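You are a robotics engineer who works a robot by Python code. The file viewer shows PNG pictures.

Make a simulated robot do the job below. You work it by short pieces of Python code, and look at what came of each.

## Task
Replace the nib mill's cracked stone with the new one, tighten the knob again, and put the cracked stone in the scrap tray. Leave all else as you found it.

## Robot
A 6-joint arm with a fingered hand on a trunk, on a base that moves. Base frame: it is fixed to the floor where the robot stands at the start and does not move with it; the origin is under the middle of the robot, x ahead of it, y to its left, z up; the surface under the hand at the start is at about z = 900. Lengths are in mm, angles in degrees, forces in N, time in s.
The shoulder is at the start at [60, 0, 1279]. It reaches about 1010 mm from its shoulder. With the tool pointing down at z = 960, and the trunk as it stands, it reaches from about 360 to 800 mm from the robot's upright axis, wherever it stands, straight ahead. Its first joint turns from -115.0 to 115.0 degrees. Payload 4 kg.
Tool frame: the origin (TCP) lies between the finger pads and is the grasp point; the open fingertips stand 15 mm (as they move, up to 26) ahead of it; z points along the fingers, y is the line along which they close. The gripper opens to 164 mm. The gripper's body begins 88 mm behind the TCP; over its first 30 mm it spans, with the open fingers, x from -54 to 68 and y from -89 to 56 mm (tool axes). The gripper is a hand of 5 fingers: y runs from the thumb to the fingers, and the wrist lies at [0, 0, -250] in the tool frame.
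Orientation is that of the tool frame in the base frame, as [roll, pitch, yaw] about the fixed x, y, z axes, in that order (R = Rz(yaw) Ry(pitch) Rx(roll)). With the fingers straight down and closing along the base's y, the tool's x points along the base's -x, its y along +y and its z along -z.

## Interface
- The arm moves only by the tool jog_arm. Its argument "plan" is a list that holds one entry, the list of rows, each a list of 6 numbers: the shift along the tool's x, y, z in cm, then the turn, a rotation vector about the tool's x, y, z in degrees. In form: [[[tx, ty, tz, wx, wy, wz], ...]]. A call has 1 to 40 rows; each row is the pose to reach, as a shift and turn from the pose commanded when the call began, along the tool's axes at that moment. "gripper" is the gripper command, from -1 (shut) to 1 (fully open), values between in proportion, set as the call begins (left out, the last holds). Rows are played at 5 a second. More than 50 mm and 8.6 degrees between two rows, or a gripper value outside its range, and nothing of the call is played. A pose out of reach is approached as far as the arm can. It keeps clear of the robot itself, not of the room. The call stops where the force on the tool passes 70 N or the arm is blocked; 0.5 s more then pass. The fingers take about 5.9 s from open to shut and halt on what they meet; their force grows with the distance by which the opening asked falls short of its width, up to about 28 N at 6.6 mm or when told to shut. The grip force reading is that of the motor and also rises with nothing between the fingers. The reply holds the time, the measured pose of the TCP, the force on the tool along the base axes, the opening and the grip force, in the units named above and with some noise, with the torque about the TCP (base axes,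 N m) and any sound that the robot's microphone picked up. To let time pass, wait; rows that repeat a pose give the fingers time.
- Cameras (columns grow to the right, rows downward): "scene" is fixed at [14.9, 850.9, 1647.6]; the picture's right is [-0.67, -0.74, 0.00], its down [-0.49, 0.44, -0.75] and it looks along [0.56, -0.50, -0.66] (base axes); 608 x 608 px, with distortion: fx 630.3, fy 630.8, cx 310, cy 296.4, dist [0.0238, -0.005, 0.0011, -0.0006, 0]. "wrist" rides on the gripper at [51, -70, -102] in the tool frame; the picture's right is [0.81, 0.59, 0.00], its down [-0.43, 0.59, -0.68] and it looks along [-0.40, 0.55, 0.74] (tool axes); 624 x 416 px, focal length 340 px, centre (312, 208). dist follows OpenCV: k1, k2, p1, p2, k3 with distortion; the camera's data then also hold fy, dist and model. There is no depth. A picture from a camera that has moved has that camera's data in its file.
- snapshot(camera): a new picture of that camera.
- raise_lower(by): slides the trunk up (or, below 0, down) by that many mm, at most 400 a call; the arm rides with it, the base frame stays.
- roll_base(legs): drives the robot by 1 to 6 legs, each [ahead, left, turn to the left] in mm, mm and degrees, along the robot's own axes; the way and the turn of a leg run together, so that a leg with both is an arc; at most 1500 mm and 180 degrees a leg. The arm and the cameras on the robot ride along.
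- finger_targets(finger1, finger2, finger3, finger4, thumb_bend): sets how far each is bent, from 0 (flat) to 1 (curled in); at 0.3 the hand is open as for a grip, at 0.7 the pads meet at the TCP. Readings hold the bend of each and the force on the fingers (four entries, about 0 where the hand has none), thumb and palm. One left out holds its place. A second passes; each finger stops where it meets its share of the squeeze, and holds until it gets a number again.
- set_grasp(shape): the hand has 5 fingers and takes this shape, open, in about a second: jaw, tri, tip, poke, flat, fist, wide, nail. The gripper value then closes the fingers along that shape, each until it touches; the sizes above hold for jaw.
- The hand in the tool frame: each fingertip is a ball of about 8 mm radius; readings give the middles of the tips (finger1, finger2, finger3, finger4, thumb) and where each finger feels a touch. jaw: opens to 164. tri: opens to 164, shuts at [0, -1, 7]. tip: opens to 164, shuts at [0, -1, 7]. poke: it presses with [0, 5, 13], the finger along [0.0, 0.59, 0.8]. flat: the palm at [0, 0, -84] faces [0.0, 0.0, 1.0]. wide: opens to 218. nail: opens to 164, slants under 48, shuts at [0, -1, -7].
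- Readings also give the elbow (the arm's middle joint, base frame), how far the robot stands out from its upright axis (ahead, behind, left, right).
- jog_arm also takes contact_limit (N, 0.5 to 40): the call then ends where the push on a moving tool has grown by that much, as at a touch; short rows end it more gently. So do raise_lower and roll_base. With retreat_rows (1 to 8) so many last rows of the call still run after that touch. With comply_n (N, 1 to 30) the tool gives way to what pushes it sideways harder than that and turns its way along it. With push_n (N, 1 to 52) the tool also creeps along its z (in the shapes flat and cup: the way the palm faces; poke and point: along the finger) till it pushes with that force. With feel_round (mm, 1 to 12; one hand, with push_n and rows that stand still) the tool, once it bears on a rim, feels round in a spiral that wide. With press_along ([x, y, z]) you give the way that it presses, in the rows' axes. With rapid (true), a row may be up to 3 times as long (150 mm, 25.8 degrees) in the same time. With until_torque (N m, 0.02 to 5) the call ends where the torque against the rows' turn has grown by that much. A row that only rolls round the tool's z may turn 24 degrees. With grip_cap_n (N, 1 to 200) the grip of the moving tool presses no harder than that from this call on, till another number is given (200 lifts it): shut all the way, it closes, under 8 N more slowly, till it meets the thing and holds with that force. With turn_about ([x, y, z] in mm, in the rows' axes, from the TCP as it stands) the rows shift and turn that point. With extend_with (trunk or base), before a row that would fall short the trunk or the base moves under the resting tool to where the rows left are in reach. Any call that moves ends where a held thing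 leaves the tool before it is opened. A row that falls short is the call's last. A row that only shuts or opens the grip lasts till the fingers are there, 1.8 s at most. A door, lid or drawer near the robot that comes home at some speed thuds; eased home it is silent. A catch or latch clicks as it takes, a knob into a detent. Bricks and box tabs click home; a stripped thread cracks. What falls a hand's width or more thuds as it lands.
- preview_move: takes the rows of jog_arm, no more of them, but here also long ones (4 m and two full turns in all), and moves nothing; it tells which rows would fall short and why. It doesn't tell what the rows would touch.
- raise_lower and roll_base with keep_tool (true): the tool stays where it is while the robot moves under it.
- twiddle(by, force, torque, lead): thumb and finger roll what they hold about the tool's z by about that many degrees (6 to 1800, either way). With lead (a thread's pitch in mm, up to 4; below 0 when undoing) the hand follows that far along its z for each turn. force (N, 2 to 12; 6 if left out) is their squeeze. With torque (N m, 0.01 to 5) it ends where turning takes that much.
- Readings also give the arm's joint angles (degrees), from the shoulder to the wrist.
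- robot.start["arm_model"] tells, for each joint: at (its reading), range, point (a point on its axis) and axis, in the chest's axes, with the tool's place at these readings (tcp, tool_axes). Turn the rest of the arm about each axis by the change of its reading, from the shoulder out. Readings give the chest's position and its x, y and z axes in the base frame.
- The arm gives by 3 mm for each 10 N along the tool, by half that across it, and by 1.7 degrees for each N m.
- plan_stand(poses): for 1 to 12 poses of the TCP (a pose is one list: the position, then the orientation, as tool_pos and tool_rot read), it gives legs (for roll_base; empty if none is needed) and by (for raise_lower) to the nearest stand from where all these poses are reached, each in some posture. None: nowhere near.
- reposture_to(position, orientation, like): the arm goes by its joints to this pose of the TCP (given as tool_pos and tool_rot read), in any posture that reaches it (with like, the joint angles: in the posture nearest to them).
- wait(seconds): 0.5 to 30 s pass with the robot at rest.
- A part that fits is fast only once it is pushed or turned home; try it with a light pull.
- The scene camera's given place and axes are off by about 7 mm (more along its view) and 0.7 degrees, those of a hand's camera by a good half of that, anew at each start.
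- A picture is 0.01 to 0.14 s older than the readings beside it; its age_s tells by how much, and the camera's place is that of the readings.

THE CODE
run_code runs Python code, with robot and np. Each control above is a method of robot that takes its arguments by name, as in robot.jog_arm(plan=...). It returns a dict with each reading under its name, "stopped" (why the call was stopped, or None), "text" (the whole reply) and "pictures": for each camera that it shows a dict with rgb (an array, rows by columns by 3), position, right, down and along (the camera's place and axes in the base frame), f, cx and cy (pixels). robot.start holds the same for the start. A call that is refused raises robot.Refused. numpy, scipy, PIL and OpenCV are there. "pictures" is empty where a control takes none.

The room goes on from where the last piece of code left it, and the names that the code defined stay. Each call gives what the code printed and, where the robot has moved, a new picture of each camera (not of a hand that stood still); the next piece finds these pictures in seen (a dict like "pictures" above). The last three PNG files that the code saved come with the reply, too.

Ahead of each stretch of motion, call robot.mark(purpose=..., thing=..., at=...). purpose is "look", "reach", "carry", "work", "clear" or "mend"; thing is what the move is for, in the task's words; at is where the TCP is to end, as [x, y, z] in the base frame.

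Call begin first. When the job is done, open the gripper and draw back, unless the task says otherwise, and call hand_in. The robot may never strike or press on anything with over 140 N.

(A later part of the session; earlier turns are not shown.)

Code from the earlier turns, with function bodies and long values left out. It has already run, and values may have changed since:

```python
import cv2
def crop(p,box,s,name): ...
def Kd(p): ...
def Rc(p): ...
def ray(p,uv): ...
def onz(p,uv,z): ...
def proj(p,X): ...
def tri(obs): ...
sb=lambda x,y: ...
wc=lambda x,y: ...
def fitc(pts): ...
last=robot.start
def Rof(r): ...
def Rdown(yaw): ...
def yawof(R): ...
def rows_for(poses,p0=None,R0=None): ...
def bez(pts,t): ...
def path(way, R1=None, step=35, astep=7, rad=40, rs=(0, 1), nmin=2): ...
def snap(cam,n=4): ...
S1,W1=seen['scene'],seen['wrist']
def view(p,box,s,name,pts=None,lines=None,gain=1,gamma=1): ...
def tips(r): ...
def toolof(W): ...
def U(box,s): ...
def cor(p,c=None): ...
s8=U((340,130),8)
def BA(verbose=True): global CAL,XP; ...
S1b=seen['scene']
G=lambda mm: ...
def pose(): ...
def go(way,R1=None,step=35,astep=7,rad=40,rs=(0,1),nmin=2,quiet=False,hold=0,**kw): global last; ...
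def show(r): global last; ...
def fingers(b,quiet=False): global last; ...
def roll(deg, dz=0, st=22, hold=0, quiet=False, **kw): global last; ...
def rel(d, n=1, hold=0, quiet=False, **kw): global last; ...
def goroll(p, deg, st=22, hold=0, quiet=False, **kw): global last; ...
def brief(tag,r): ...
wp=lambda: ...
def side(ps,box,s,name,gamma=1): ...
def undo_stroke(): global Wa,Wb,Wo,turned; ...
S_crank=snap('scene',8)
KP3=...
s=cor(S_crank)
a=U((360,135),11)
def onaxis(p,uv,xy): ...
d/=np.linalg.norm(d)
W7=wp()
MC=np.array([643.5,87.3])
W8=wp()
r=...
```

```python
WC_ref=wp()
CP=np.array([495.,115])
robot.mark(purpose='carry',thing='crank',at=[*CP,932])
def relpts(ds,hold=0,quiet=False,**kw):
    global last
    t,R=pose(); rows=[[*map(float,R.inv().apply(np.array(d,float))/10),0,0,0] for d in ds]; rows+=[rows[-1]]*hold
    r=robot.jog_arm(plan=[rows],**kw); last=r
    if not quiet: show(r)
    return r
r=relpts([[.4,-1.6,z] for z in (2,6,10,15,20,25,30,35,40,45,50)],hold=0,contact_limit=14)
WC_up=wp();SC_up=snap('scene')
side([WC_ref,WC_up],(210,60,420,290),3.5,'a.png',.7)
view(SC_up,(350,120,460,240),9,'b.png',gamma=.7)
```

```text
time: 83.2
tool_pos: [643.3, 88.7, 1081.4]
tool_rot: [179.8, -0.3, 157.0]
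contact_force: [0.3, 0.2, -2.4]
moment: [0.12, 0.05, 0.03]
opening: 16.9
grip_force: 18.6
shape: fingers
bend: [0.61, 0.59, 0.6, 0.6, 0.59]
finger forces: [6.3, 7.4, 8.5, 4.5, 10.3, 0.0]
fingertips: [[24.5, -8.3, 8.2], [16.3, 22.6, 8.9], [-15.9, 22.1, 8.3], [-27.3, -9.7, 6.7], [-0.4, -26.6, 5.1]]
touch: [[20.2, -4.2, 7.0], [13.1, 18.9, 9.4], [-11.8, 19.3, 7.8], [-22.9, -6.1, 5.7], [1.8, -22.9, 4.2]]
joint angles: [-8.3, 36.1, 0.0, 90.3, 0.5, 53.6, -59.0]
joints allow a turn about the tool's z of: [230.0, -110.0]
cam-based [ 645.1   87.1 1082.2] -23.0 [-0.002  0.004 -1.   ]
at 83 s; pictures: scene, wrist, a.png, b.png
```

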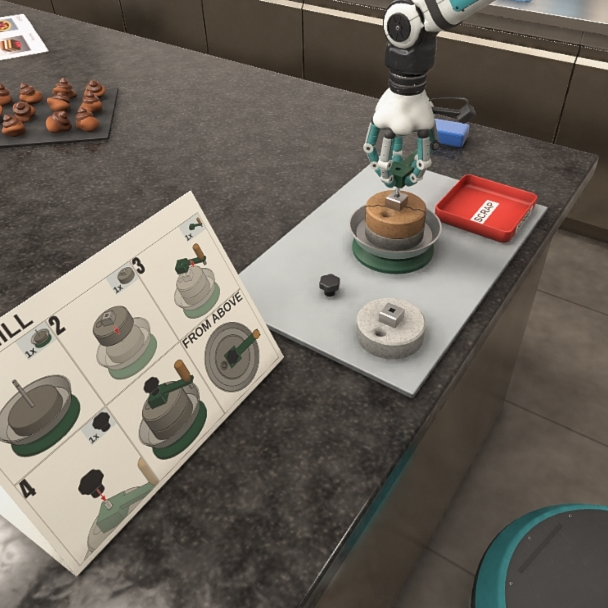

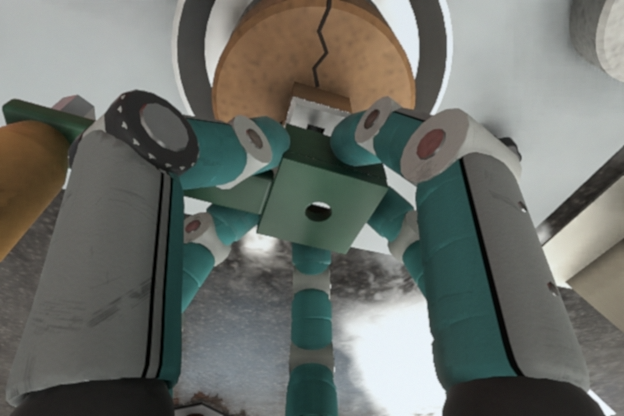

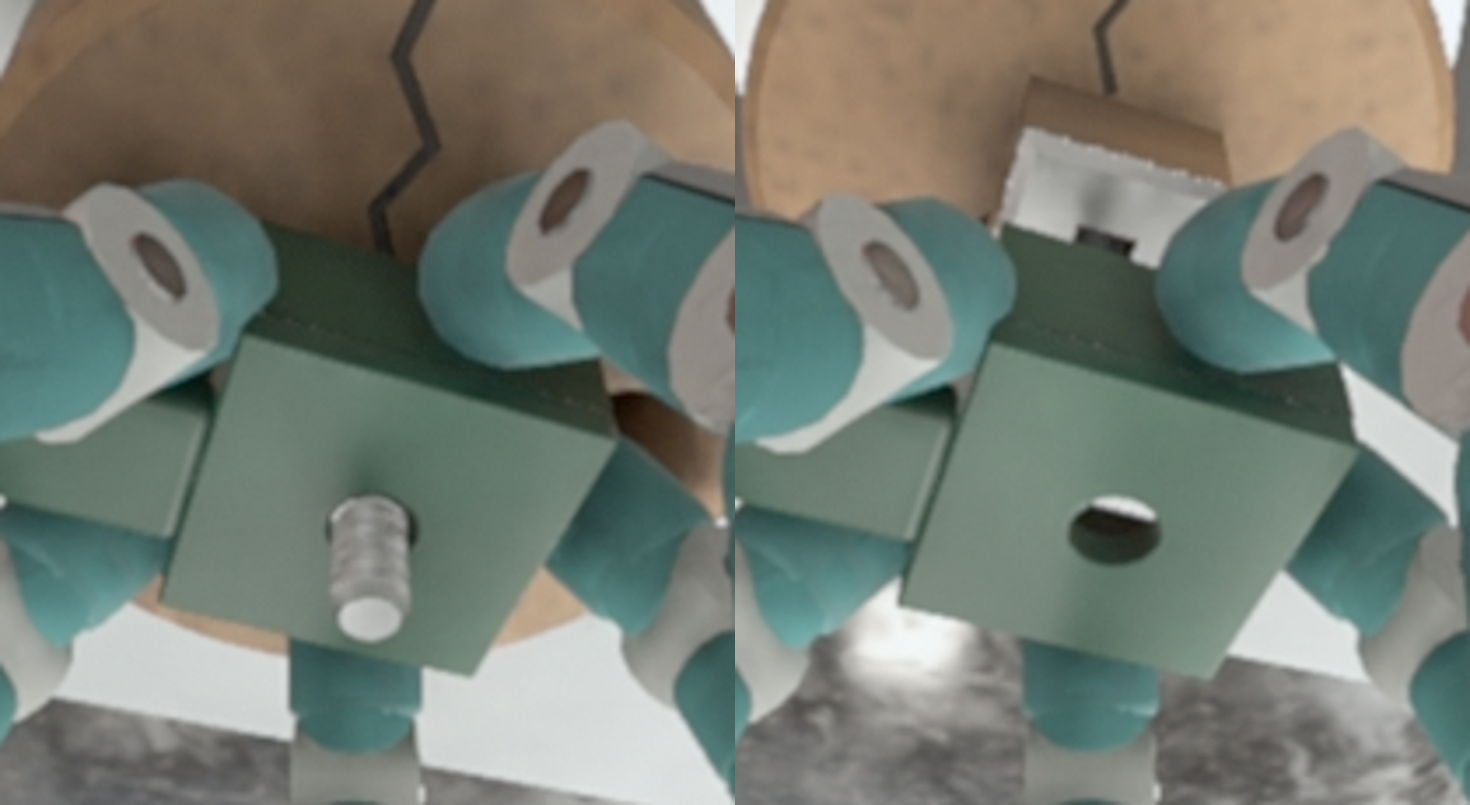

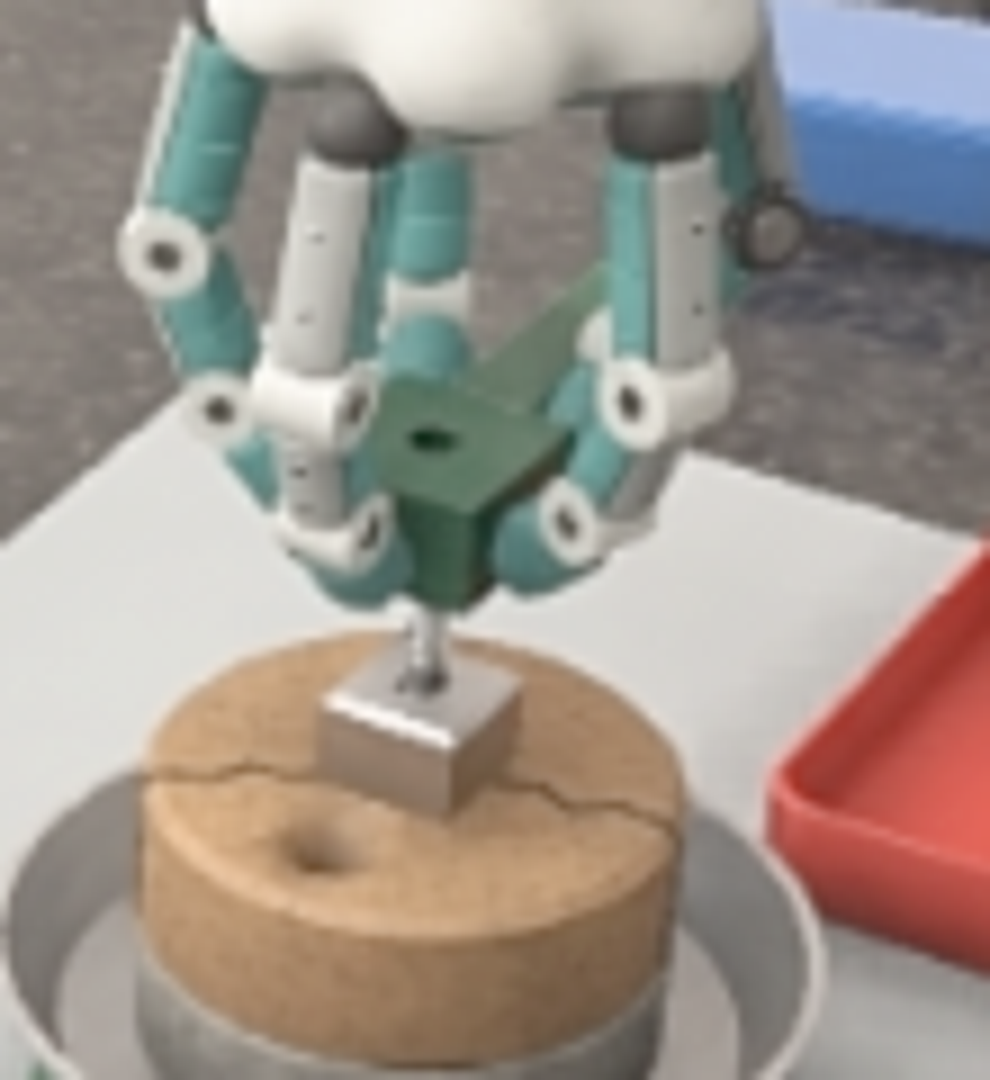

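```python
CP=np.array([482.,110])
robot.mark(purpose='carry',thing='crank',at=[*CP,930])
r=go([[*CP,1092],[*CP,942]],Rdown(-23),step=28,rad=55)
r=rel([0,0,-20],10,contact_limit=3.5)
WC_set=wp();SC_set=snap('scene')
side([WC_up,WC_set],(0,60,420,290),1.8,'a.png',.7)
view(SC_set,(400,210,520,320),9,'b.png',gamma=.7)
```

```text
time: 86.3
tool_pos: [480.2, 110.4, 941.2]
tool_rot: [179.9, 0.0, 157.0]
contact_force: [-0.2, 0.2, -2.4]
moment: [0.14, 0.03, -0.03]
opening: 16.9
grip_force: 18.4
shape: fingers
bend: [0.61, 0.59, 0.6, 0.6, 0.59]
finger forces: [6.4, 7.4, 8.5, 4.6, 10.3, 0.1]
fingertips: [[24.5, -8.3, 8.2], [16.3, 22.6, 8.9], [-15.9, 22.1, 8.3], [-27.3, -9.7, 6.7], [-0.4, -26.6, 5.1]]
touch: [[20.4, -5.2, 8.2], [12.6, 19.4, 9.7], [-11.5, 18.8, 8.5], [-23.2, -6.2, 5.6], [2.5, -22.8, 3.8]]
joint angles: [-14.4, 34.9, 0.0, 121.4, 0.4, 23.5, -52.9]
joints allow a turn about the tool's z of: [220.0, -120.0]
cam-based [481.1 108.8 940.5] -23.0 [-0.     0.001 -1.   ]
time: 88.3
tool_pos: [480.4, 109.6, 932.3]
tool_rot: [-179.8, 0.1, 157.0]
contact_force: [-0.6, 0.4, -0.5]
moment: [-0.02, 0.03, -0.01]
opening: 18.4
grip_force: 9.5
shape: fingers
bend: [0.61, 0.6, 0.61, 0.59, 0.62]
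finger forces: [4.2, 5.4, 5.0, 2.9, 2.0, 0.0]
fingertips: [[24.8, -10.1, 6.9], [16.4, 21.4, 9.6], [-17.0, 20.9, 6.5], [-28.5, -11.4, 8.0], [-0.3, -32.4, 9.8]]
touch: [[20.7, -8.0, 6.7], [12.9, 17.0, 9.4], [-11.7, 16.0, 7.3], [-25.1, -5.4, 8.0], [3.2, -27.8, 11.9]]
joint angles: [-14.6, 36.3, 0.0, 121.0, -0.2, 22.5, -52.2]
joints allow a turn about the tool's z of: [220.0, -120.0]
stopped in row 7: the force on the tool changed by as much as was asked; the commanded pose now lies on the row's line, as far along as the tool got
cam-based [480.3 109.4 931.2] -23.1 [ 0.002 -0.002 -1.   ]
at 88 s; pictures: scene, wrist, a.png, b.png
```

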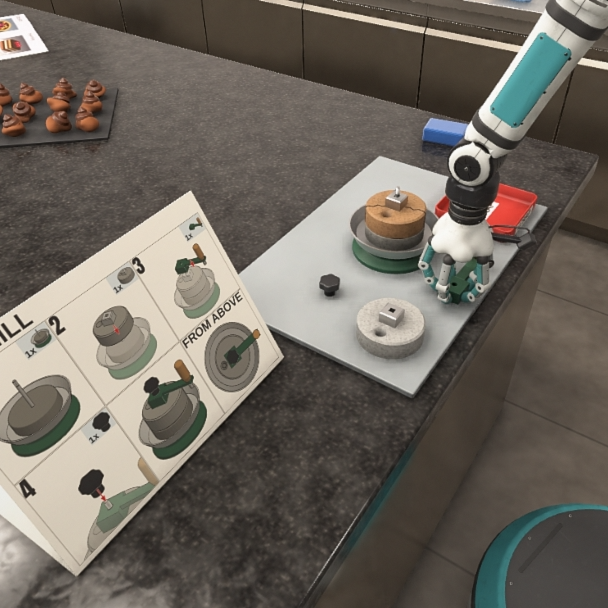

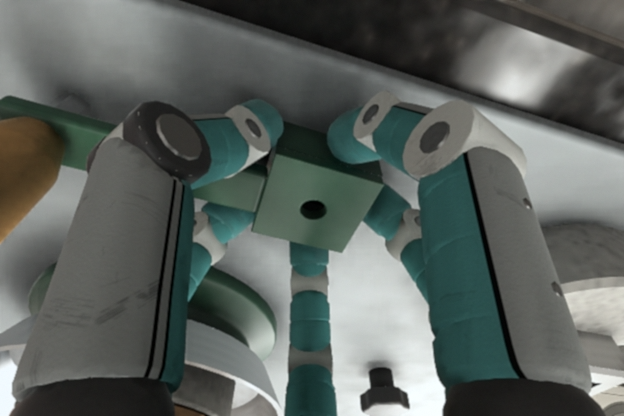

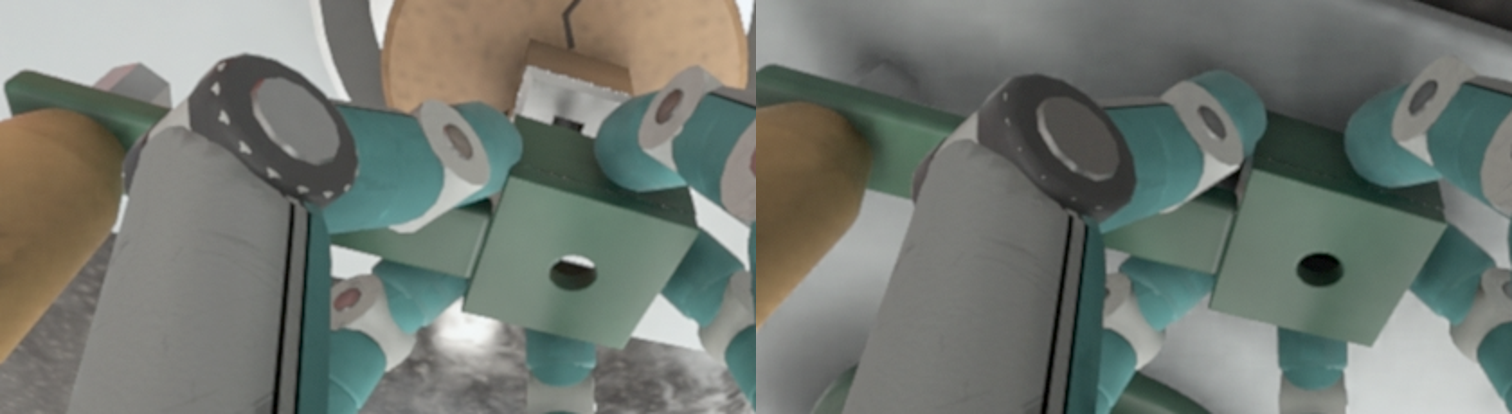

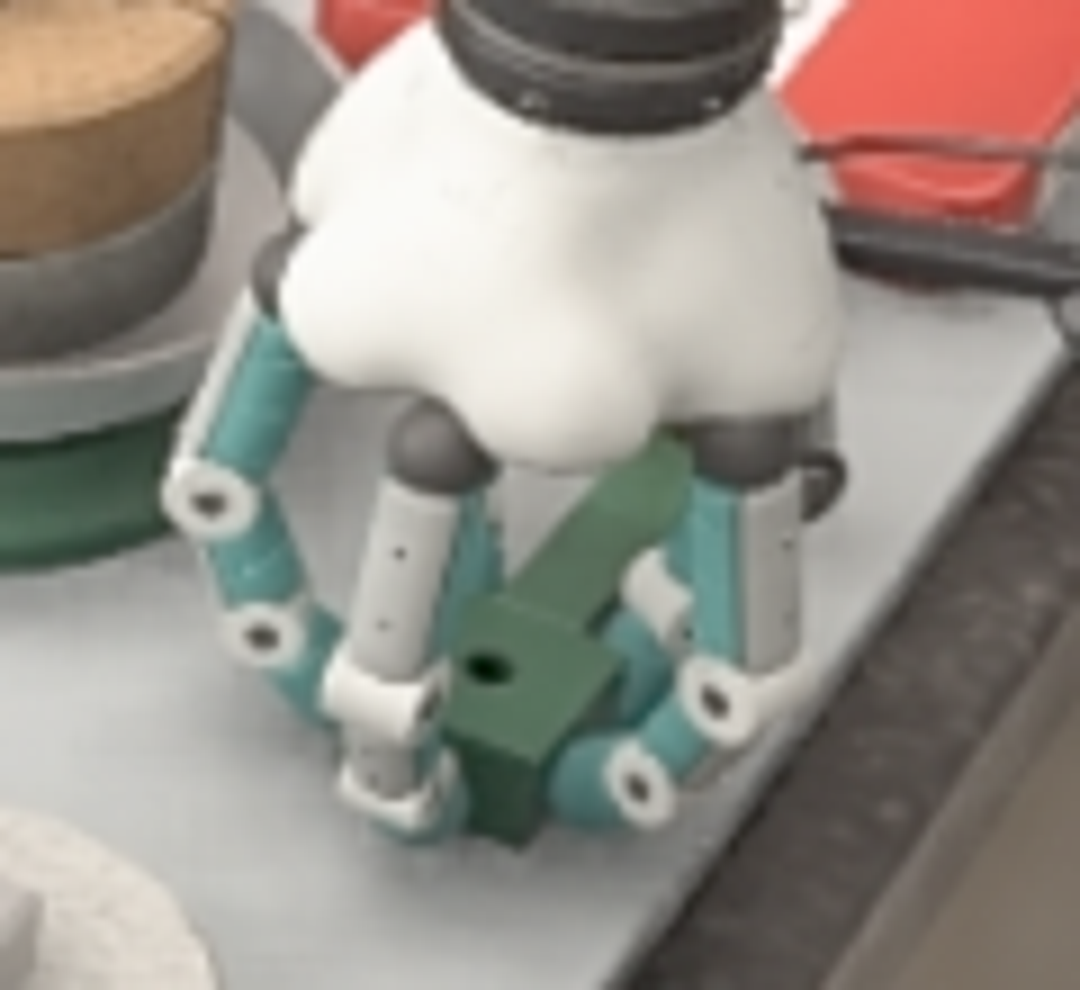

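```python
robot.mark(purpose='clear',thing='crank',at=[480,110,1000])
CP3=(np.array(last['tool_pos'])+pose()[0])/2
r=fingers(0.55)
WC_free=wp()
side([WC_set,WC_free],(0,60,420,290),1.8,'a.png',.7)
if max(r['finger forces'])<0.6:
    robot.mark(purpose='reach',thing='cracked stone',at=[*MC,998])
    r=go([[*CP3[:2],1085],[*MC,1085]],Rdown(-23),step=32,rad=60)
    r=robot.set_grasp(shape='jaw');show(r)
```

```text
time: 89.4
tool_pos: [480.8, 109.2, 929.9]
tool_rot: [-179.9, 0.1, 157.0]
contact_force: [-0.6, -0.7, 1.3]
mean force: [-0.18, -0.09, -0.29]
moment: [-0.06, -0.01, -0.01]
opening: 30.3
grip_force: 0.1
shape: fingers
bend: [0.55, 0.55, 0.55, 0.55, 0.55]
finger forces: [0.0, 0.0, 0.0, 0.1, 0.1, 0.0]
fingertips: [[36.7, -11.2, 6.0], [21.5, 30.9, 7.1], [-22.9, 31.9, 6.2], [-36.2, -12.3, 7.0], [0.0, -40.2, 7.3]]
joint angles: [-14.6, 36.5, 0.0, 120.9, -0.2, 22.4, -52.3]
cam-based [480.8 108.8 930.6] -22.9 [ 0.    -0.003 -1.   ]
time: 92.3
tool_pos: [642.7, 88.5, 1085.2]
tool_rot: [-179.8, 0.0, 157.0]
contact_force: [0.2, 0.0, 0.4]
moment: [0.03, 0.02, -0.02]
opening: 30.3
grip_force: 0.0
shape: fingers
bend: [0.55, 0.55, 0.55, 0.55, 0.55]
finger forces: [0.1, 0.0, 0.0, 0.0, 0.0, 0.0]
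fingertips: [[36.7, -11.2, 6.0], [21.5, 30.9, 7.1], [-22.9, 31.9, 6.2], [-36.2, -12.3, 7.0], [-0.6, -38.6, 5.7]]
joint angles: [-8.5, 35.6, 0.0, 90.5, 0.0, 53.8, -58.5]
joints allow a turn about the tool's z of: [230.0, -110.0]
cam-based [ 643.8   87.2 1085.4] -22.9 [ 0.001 -0.001 -1.   ]
time: 93.2
tool_pos: [642.9, 88.9, 1085.4]
tool_rot: [-179.9, 0.1, 157.0]
contact_force: [0.2, 0.2, 0.5]
moment: [0.04, -0.01, 0.02]
opening: 155.5
grip_force: 0.1
shape: jaw
bend: [0.31, 0.31, 0.31, 0.31, 0.32]
finger forces: [0.0, 0.0, 0.1, 0.0, 0.0, 0.0]
fingertips: [[83.5, -26.9, 6.4], [52.8, 72.2, 7.0], [-51.9, 72.2, 6.8], [-84.0, -26.5, 6.7], [1.0, -89.4, 6.8]]
joint angles: [-8.5, 35.6, 0.0, 90.5, -0.1, 53.7, -58.4]
cam-based [ 643.9   87.6 1085.6] -22.9 [ 0.002 -0.001 -1.   ]
at 93 s; pictures: scene, wrist, a.png
```

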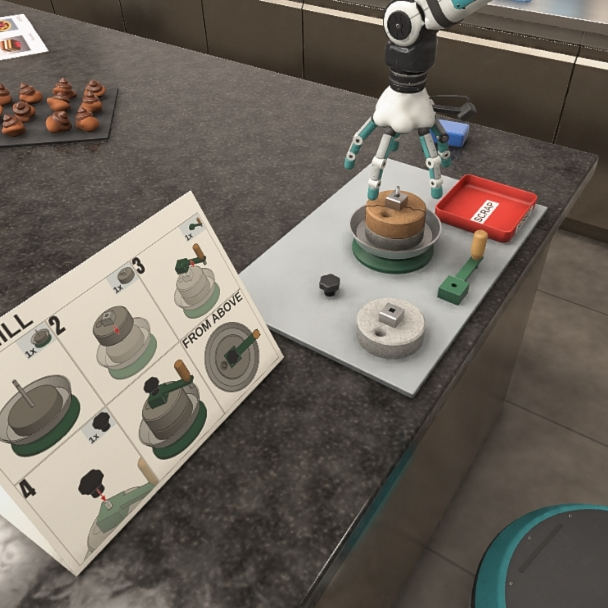

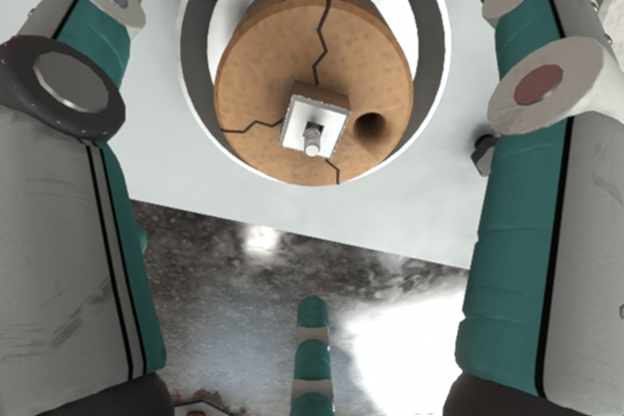

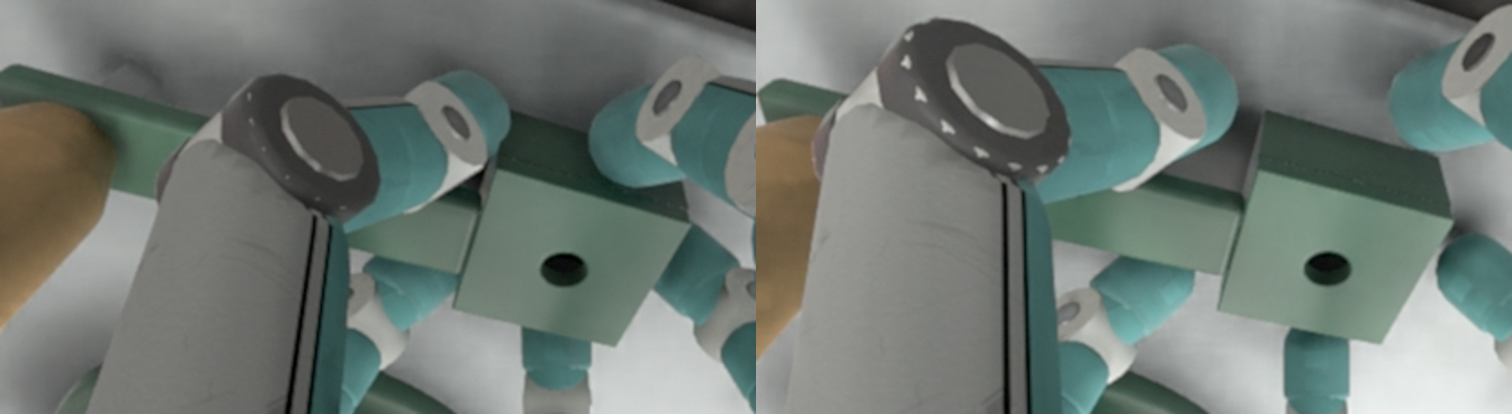

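```python
W9=snap('wrist',4);S9=snap('scene',8);R9r=last
def circ(c,r,z,n=60): 
    t=np.linspace(0,2*np.pi,n);return np.c_[c[0]+r*np.cos(t),c[1]+r*np.sin(t),np.full(n,z)]
s=cor(S1)
rim=[s8(*q) for q in [(85,745),(130,858),(250,935),(450,972),(650,940),(770,870),(810,780),(790,705),(140,632)]]
for z in (955,960,965,970): print(z,fitc([onz(s,q,z) for q in rim]))
view(W9,(200,0,430,200),5,'a.png',proj(cor(W9),[[*MC,1047]]),[proj(cor(W9),circ(MC,55,1006))])
view(S9,(425,165,550,320),8,'b.png')
```

```text
955 (array([654.326,  72.602,  85.99 ]), np.float64(1.6242069795073064))
960 (array([649.689,  78.208,  85.364]), np.float64(1.6123971643345953))
965 (array([645.052,  83.815,  84.739]), np.float64(1.6005873500203194))
970 (array([640.416,  89.421,  84.114]), np.float64(1.5887775324597584))
at 93 s; pictures: a.png, b.png
```

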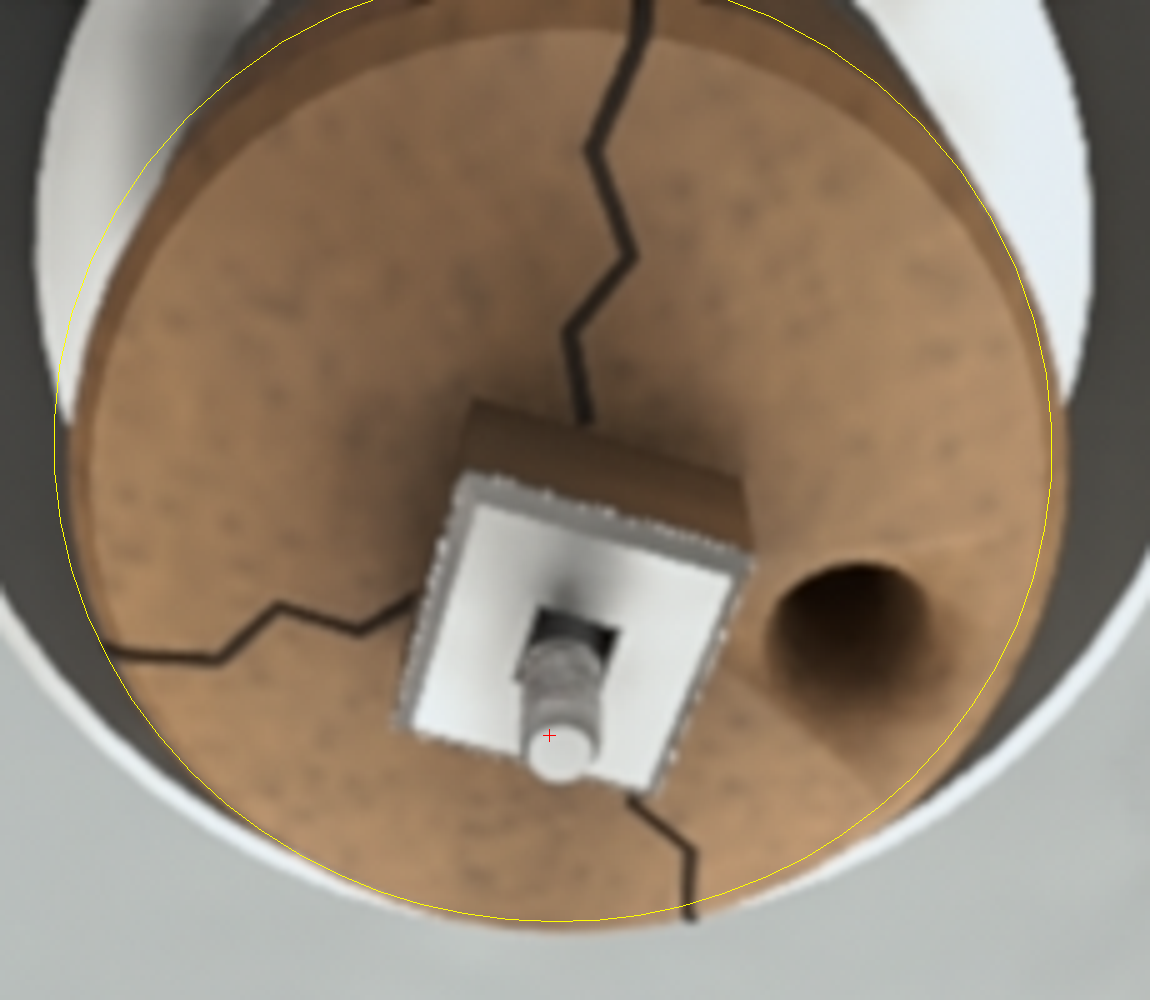

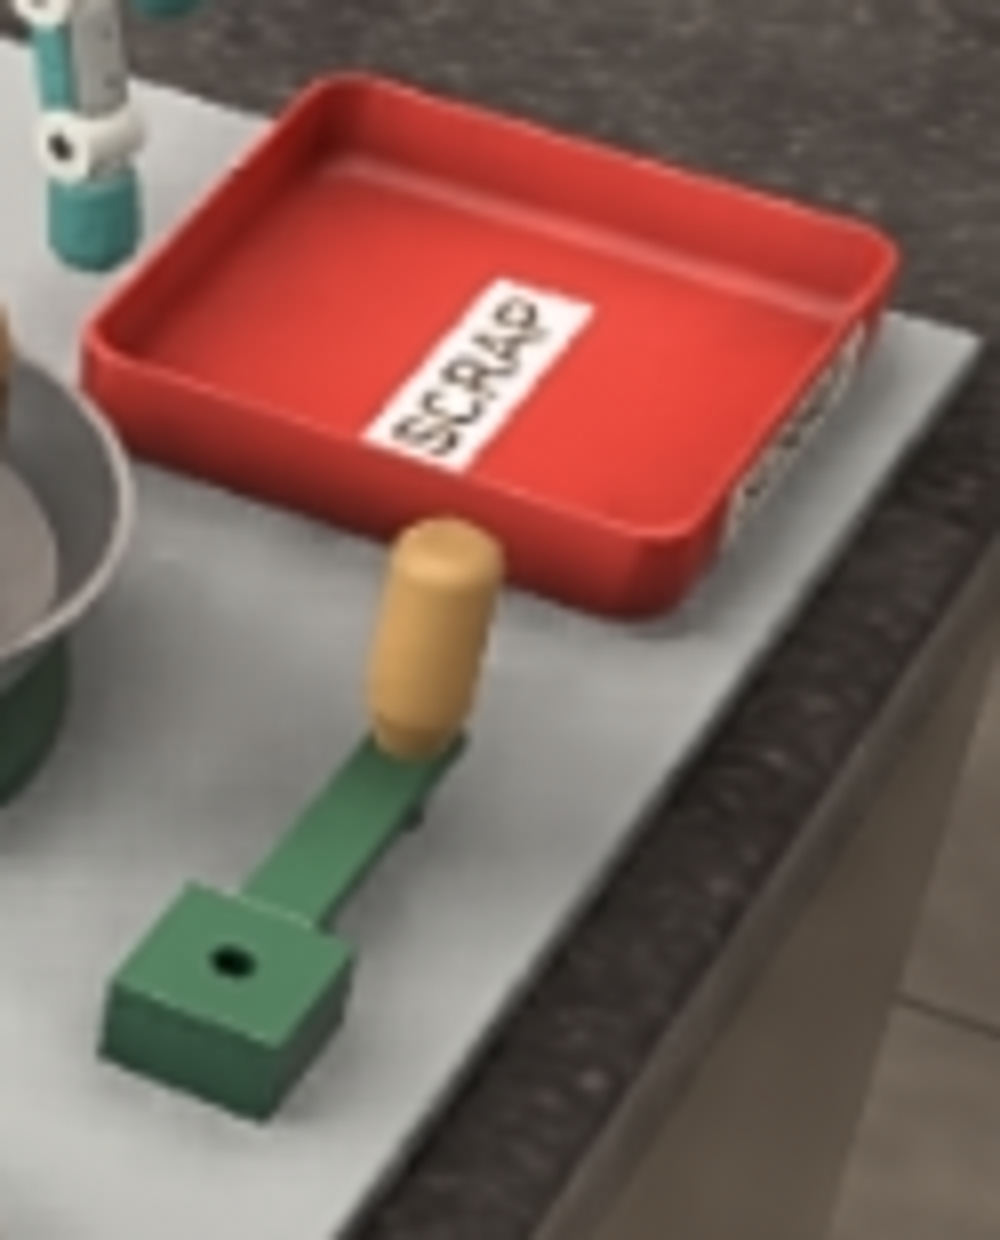

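```python
a=U((425,165),8);s=cor(S9)
for z in (934,938,942):
    T=np.array([onz(s,a(*q),z) for q in [(335,62),(912,245),(675,555),(72,340)]]);print(z,T.mean(0),[round(np.linalg.norm(T[i]-T[i-1]),1) for i in range(4)],[round(np.degrees(np.arctan2(*(T[i]-T[i-1])[1::-1])),1) for i in range(4)])
L=np.array([onz(s,a(*q),913) for q in [(499,279),(595,305),(360,437),(462,472)]]);print(L)
print('near corner',onz(s,a(640,618),910), onaxis(s,a(655,535),onz(s,a(640,618),910)[:2]))
def shift(p,q,box):
    A=cv2.cvtColor(p['rgb'],cv2.COLOR_RGB2GRAY).astype(np.float32)[box[1]:box[3],box[0]:box[2]]
    Bq=cv2.cvtColor(q['rgb'],cv2.COLOR_RGB2GRAY).astype(np.float32)[box[1]:box[3],box[0]:box[2]]
    cc,M=cv2.findTransformECC(A,Bq,np.eye(2,3,dtype=np.float32),cv2.MOTION_TRANSLATION,(3,100,1e-6),None,1);return round(cc,3),M[:,2]
print('mill',shift(S1b,S9,(345,235,425,278)),'stone',shift(S1b,S9,(350,295,430,365)))
a=U((200,0),5);w=cor(W9)
Bq=np.array([onz(w,a(*q),1028) for q in [(478,501),(732,574),(646,789),(412,727)]]);print(Bq.mean(0),[round(np.linalg.norm(Bq[i]-Bq[i-1]),1) for i in range(4)],[round(np.degrees(np.arctan2(*(Bq[i]-Bq[i-1])[1::-1])),1) for i in range(4)])
print(np.linalg.norm(onz(w,a(474,399),1009.3)-onz(w,a(741,479),1009.3)),np.linalg.norm(onz(w,a(539,606),1028)-onz(w,a(620,629),1028)),np.linalg.norm(onz(w,a(521,715),1040)-onz(w,a(601,717),1040)))
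print(onz(w,a(559,753),1047),onz(cor(W7),U((190,0),4.5)(557,831),1047),onz(cor(W8),U((210,60),3.5)(342,604),1047),onz(cor(WC_ref),U((210,60),3.5)(370,618),1047))
```

```text
934 [ 601.746 -146.801  934.   ] [np.float64(162.5), np.float64(161.2), np.float64(163.1), np.float64(160.1)] [np.float64(-75.7), np.float64(-167.7), np.float64(103.9), np.float64(12.1)]
938 [ 598.443 -141.211  938.   ] [np.float64(161.6), np.float64(160.3), np.float64(162.2), np.float64(159.2)] [np.float64(-75.7), np.float64(-167.7), np.float64(103.9), np.float64(12.1)]
942 [ 595.141 -135.62   942.   ] [np.float64(160.6), np.float64(159.4), np.float64(161.2), np.float64(158.3)] [np.float64(-75.7), np.float64(-167.7), np.float64(103.9), np.float64(12.1)]
[[ 622.133 -182.097  913.   ]
 [ 597.686 -190.153  913.   ]
 [ 601.45   -96.669  913.   ]
 [ 574.714 -102.93   913.   ]]
near corner [510.523 -88.115 910.   ] [511.467 -87.613 934.265]
mill (0.997, array([-0.026,  0.08 ], dtype=float32)) stone (0.997, array([0.015, 0.015], dtype=float32))
[ 644.479   89.742 1028.   ] [np.float64(26.7), np.float64(26.3), np.float64(26.8), np.float64(26.5)] [np.float64(-166.4), np.float64(104.0), np.float64(14.1), np.float64(-76.4)]
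29.68482204545571 8.665563378420773 7.875288504841254
[ 644.678   89.009 1047.   ] [ 644.542   87.805 1047.   ] [ 643.748   88.527 1047.   ] [ 643.274   89.512 1047.   ]
at 93 s; pictures: none, as the robot has not moved
```

```python
MC=np.array([643.6,87.9])
r=rel([0.5,1.2,-88.5],7,gripper=G(124),grip_cap_n=200)
W10=wp()
if np.linalg.norm(r['contact_force'])<3:
    r=robot.jog_arm(plan=[[[0]*6]],gripper=G(90));show(r)
    WS_ref=wp()
    side([W10,WS_ref],(100,20,524,380),1.8,'a.png',.8)
```

```text
time: 95.1
tool_pos: [642.7, 90.1, 997.7]
tool_rot: [-179.9, 0.1, 157.0]
contact_force: [-0.1, 0.1, 0.2]
moment: [-0.04, 0.0, -0.01]
opening: 121.8
grip_force: 0.1
shape: jaw
bend: [0.4, 0.4, 0.4, 0.4, 0.41]
finger forces: [0.1, 0.0, 0.1, 0.0, 0.1, 0.0]
fingertips: [[65.9, -20.8, 6.3], [41.1, 56.1, 7.7], [-40.7, 57.1, 6.9], [-66.0, -22.3, 6.9], [-0.1, -69.8, 6.4]]
joint angles: [-8.8, 43.8, 0.0, 91.0, -0.1, 45.0, -58.2]
joints allow a turn about the tool's z of: [230.0, -110.0]
cam-based [643.6  90.4 996.7] -23.0 [ 0.001 -0.002 -1.   ]
time: 96.5
tool_pos: [643.0, 90.7, 997.0]
tool_rot: [-179.9, 0.1, 156.9]
contact_force: [-0.1, 1.9, 0.4]
mean force: [0.42, 0.44, 0.11]
moment: [-0.03, -0.01, -0.06]
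opening: 100.6
grip_force: 28.6
shape: jaw
bend: [0.46, 0.46, 0.46, 0.45, 0.45]
finger forces: [25.3, 24.3, 24.7, 25.3, 22.5, 0.0]
fingertips: [[54.4, -18.9, 6.4], [33.2, 46.9, 6.0], [-33.8, 45.9, 6.4], [-55.6, -17.9, 6.4], [0.3, -59.2, 6.1]]
touch: [[50.3, -17.3, 5.8], [32.6, 43.2, 6.0], [-31.0, 41.0, 6.1], [-52.1, -16.9, 6.6], [-1.2, -54.9, 6.1]]
joint angles: [-8.7, 43.9, 0.0, 90.9, -0.1, 45.0, -58.1]
joints allow a turn about the tool's z of: [230.0, -110.0]
cam-based [643.3  89.4 996.6] -23.1 [-0.    -0.004 -1.   ]
at 97 s; pictures: scene, wrist, a.png
```

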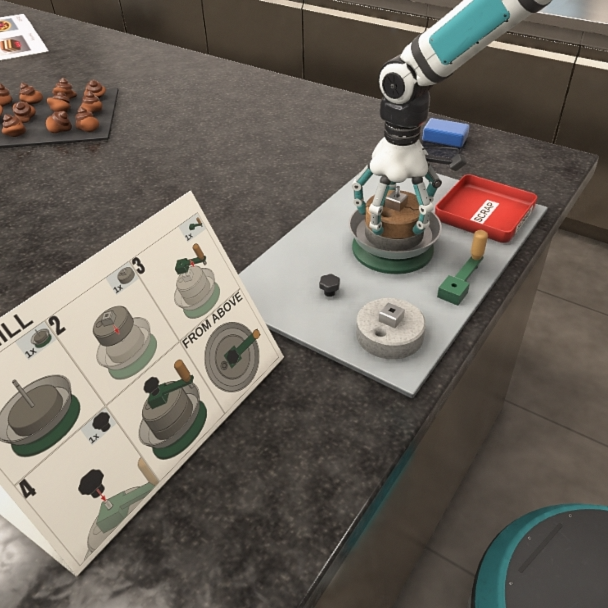

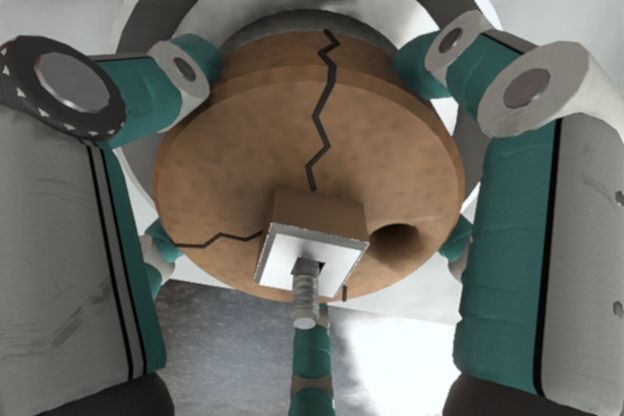

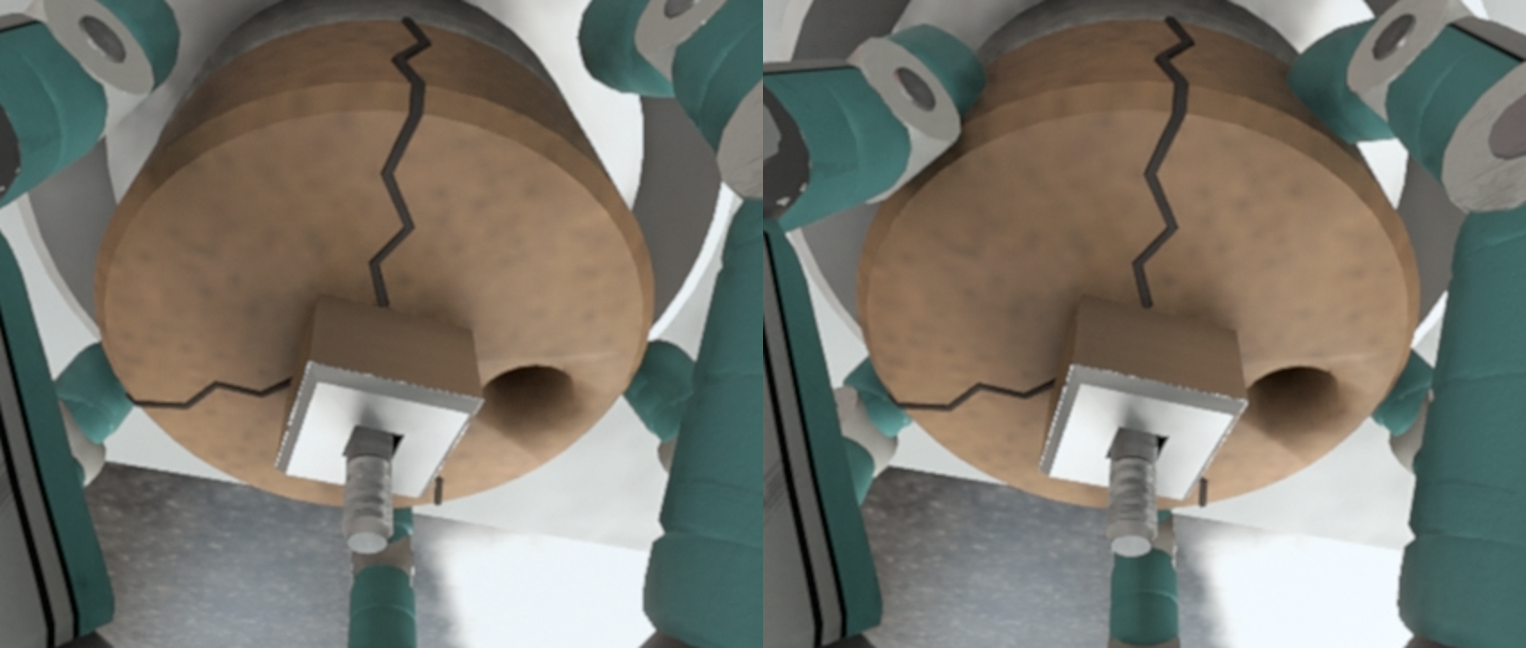

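```python
TP=np.array([601.,-149])
robot.mark(purpose='carry',thing='cracked stone',at=[*TP,936])
r=relpts([[0,-.7,z] for z in (2,5,9,14,19,24,29,34,39,44,49,54,59,64,68)],contact_limit=20)
WS_up=snap('wrist');SS_up=snap('scene');RS_up=r
print('mill',shift(S1b,SS_up,(345,252,425,278)))
side([WS_ref,WS_up],(100,0,524,380),1.8,'a.png',.8)
```

```text
time: 100.0
tool_pos: [642.9, 88.2, 1064.4]
tool_rot: [180.0, 0.1, 157.0]
contact_force: [0.9, -0.2, -10.8]
moment: [0.02, -0.01, -0.03]
opening: 100.6
grip_force: 27.8
shape: jaw
bend: [0.46, 0.46, 0.46, 0.45, 0.45]
finger forces: [26.0, 24.3, 24.9, 25.3, 22.9, 0.0]
fingertips: [[54.9, -17.7, 6.2], [33.2, 46.9, 6.0], [-33.8, 45.9, 6.4], [-55.6, -17.9, 6.4], [0.3, -59.2, 6.1]]
touch: [[49.4, -16.7, 5.7], [32.0, 42.3, 6.1], [-30.6, 42.2, 5.5], [-51.9, -18.0, 6.6], [-0.8, -54.9, 5.6]]
joint angles: [-8.6, 37.3, 0.0, 90.9, 0.0, 51.5, -58.4]
joints allow a turn about the tool's z of: [230.0, -110.0]
cam-based [ 643.8   88.4 1064.2] -23.0 [ 0.001 -0.002 -1.   ]
mill (0.998, array([0.058, 0.062], dtype=float32))
at 100 s; pictures: scene, wrist, a.png
```

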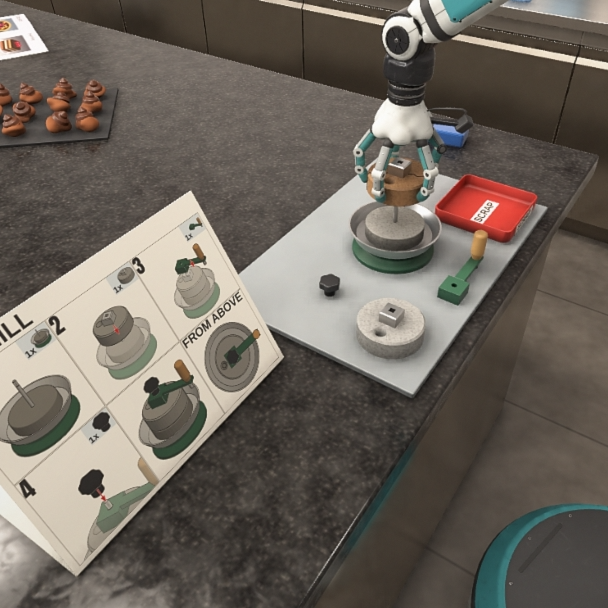

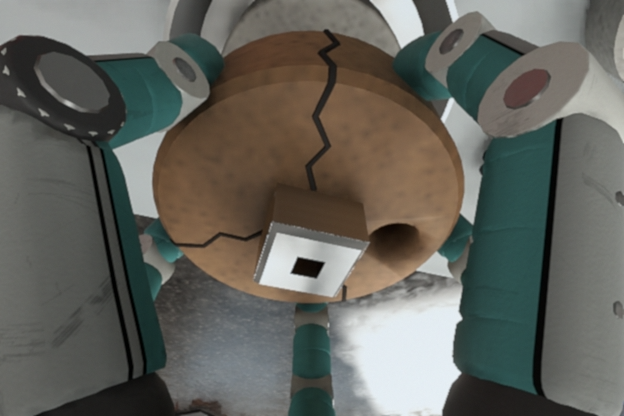

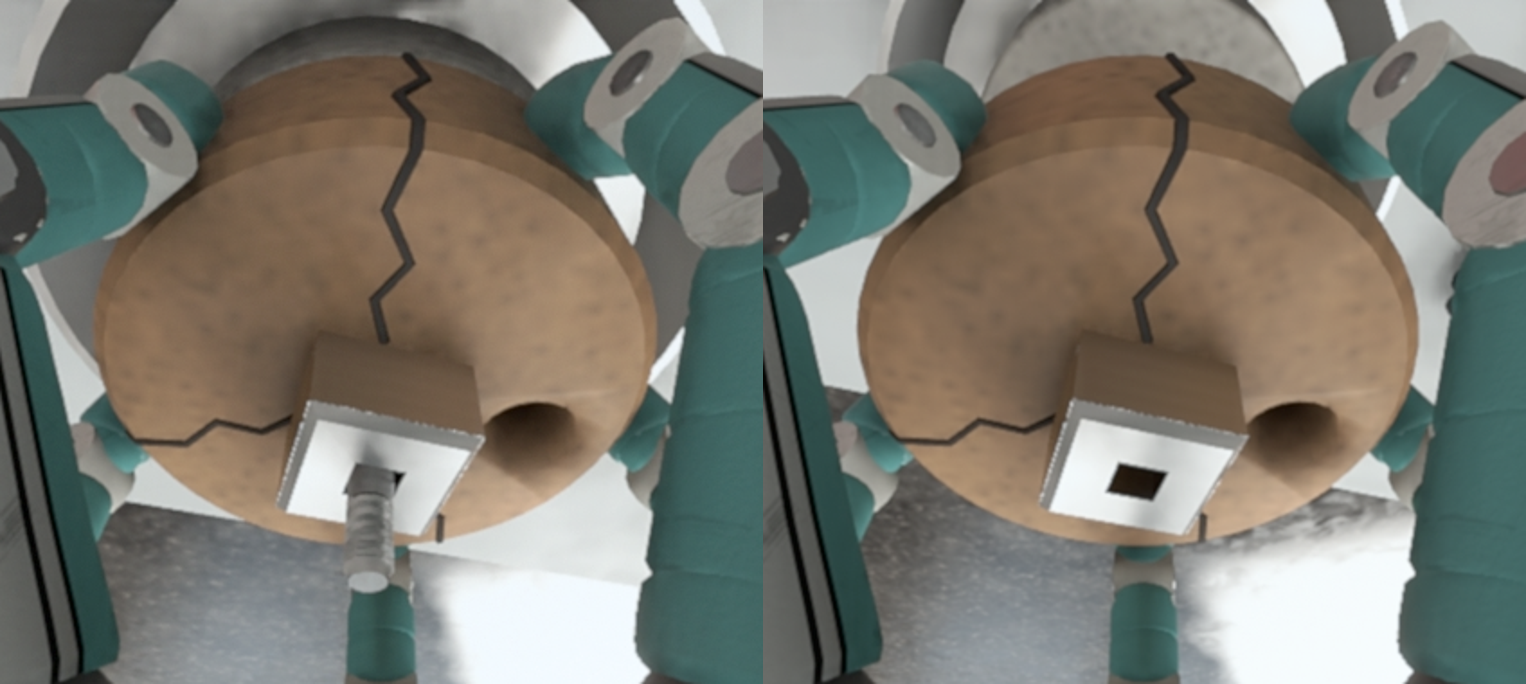

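```python
t,R=pose()
r=go([[t[0],t[1],1115],[*TP,1100],[*TP,955]],Rdown(-23),step=28,rad=55,hold=0)
W11=wp();S_bare=snap('scene',8)
view(S_bare,(340,130,560,280),5,'a.png',gamma=.8)
```

```text
time: 104.9
tool_pos: [601.3, -148.1, 955.6]
tool_rot: [180.0, 0.1, 157.0]
contact_force: [0.1, -0.5, -10.2]
moment: [-0.01, 0.02, 0.0]
opening: 100.5
grip_force: 28.4
shape: jaw
bend: [0.46, 0.46, 0.46, 0.45, 0.45]
finger forces: [26.4, 25.6, 24.9, 24.9, 22.1, 0.1]
fingertips: [[54.9, -17.7, 6.2], [33.2, 46.9, 6.0], [-33.8, 45.9, 6.4], [-55.6, -17.9, 6.4], [0.3, -59.2, 6.1]]
touch: [[50.3, -16.6, 6.3], [32.2, 42.6, 5.7], [-30.9, 43.2, 6.5], [-52.4, -17.3, 5.2], [-0.4, -55.4, 6.3]]
joint angles: [15.4, 45.0, 0.0, 96.7, 0.1, 38.0, -82.5]
joints allow a turn about the tool's z of: [250.0, -90.0]
cam-based [ 600.8 -149.1  954.7] -23.0 [ 0.001 -0.    -1.   ]
at 105 s; pictures: scene, wrist, a.png
```

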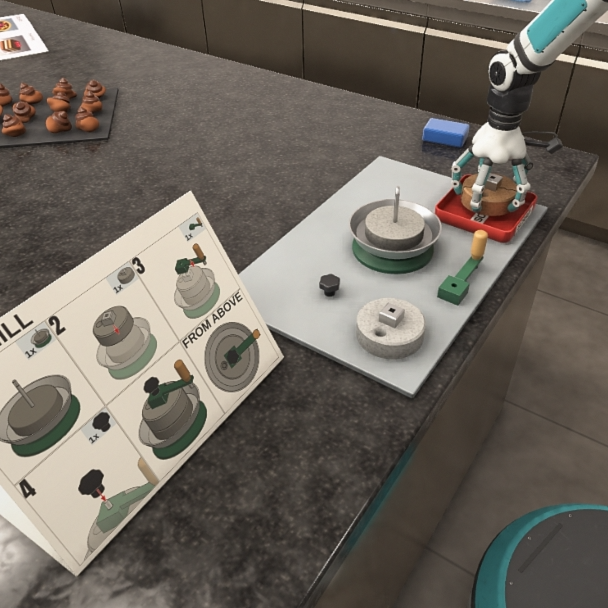

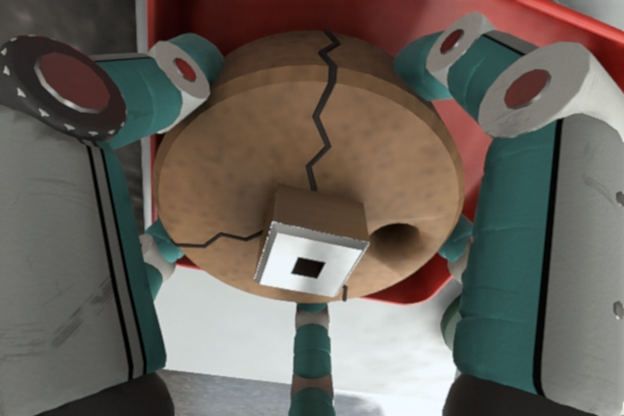

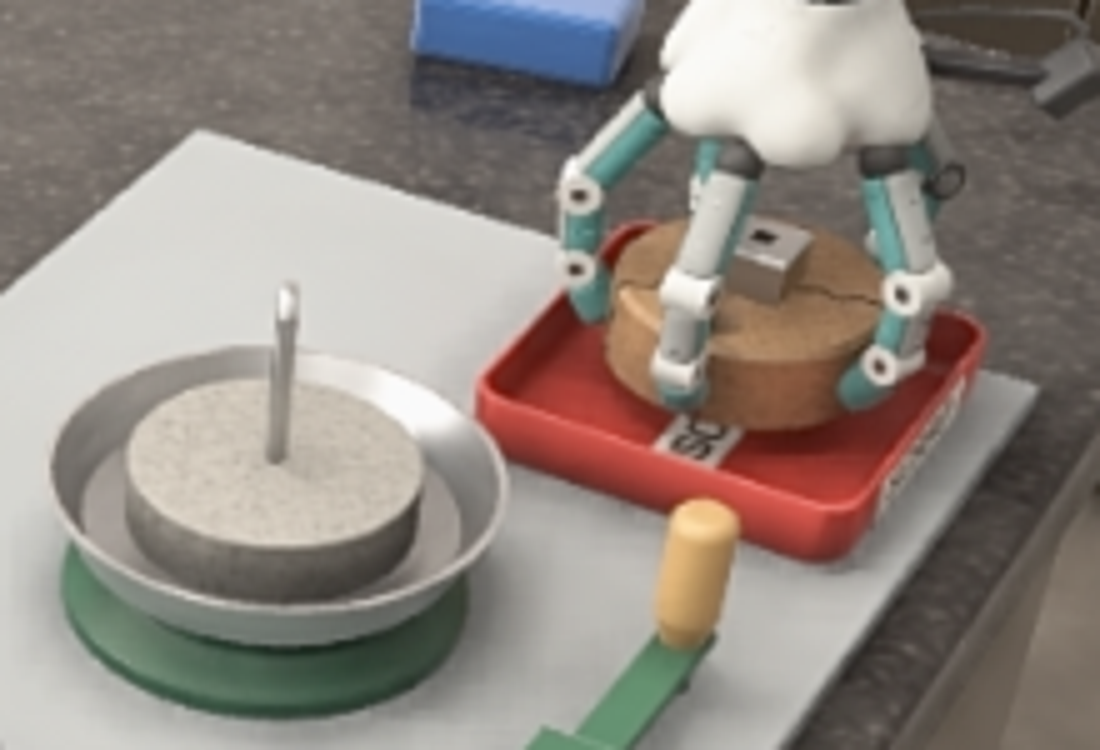

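```python
w=cor(W11);t,R=toolof(W11)
ex=np.array([np.cos(np.radians(13)),np.sin(np.radians(13)),0]);ey=np.array([-ex[1],ex[0],0])
for q in [(151,10),(152,150),(155,210),(550,0),(620,33),(400,302),(190,266),(445,285)]:
    X=onz(w,q,935)-t;print(q,round(X@ex,1),round(X@ey,1))
```

```text
(151, 10) -44.0 -65.3
(152, 150) 9.4 -64.8
(155, 210) 44.3 -63.3
(550, 0) -84.0 50.4
(620, 33) -83.5 78.8
(400, 302) 80.1 85.8
(190, 266) 83.4 -44.1
(445, 285) 55.1 102.7
at 105 s; pictures: none, as the robot has not moved
```

```python
d=12*ey
r=relpts([[d[0]*k,d[1]*k,z] for k,z in ((.35,-2),(.7,-4),(1,-7),(1,-11),(1,-14),(1,-16),(1,-18),(1,-20),(1,-22),(1,-24),(1,-26),(1,-28))],contact_limit=9)
```

```text
time: 107.4
tool_pos: [597.1, -136.7, 939.2]
tool_rot: [180.0, 0.1, 157.0]
contact_force: [0.2, 0.7, -7.7]
moment: [-0.01, 0.01, -0.04]
opening: 100.7
grip_force: 28.1
shape: jaw
bend: [0.46, 0.45, 0.46, 0.45, 0.45]
finger forces: [26.6, 26.2, 25.3, 25.0, 22.6, 0.0]
fingertips: [[54.9, -17.7, 6.2], [33.2, 46.9, 6.0], [-33.8, 45.9, 6.4], [-55.6, -17.9, 6.4], [0.3, -59.2, 6.1]]
touch: [[50.7, -16.4, 6.1], [31.6, 43.6, 6.9], [-31.6, 43.4, 6.1], [-52.3, -18.1, 6.3], [-1.5, -55.9, 6.0]]
joint angles: [14.3, 46.3, 0.0, 97.6, 0.0, 35.9, -81.3]
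joints allow a turn about the tool's z of: [250.0, -90.0]
stopped in row 10: the force on the tool changed by as much as was asked; the commanded pose now lies on the row's line, as far along as the tool got
cam-based [ 595.7 -137.9  938.5] -22.9 [-0.001 -0.004 -1.   ]
at 107 s; pictures: scene, wrist
```

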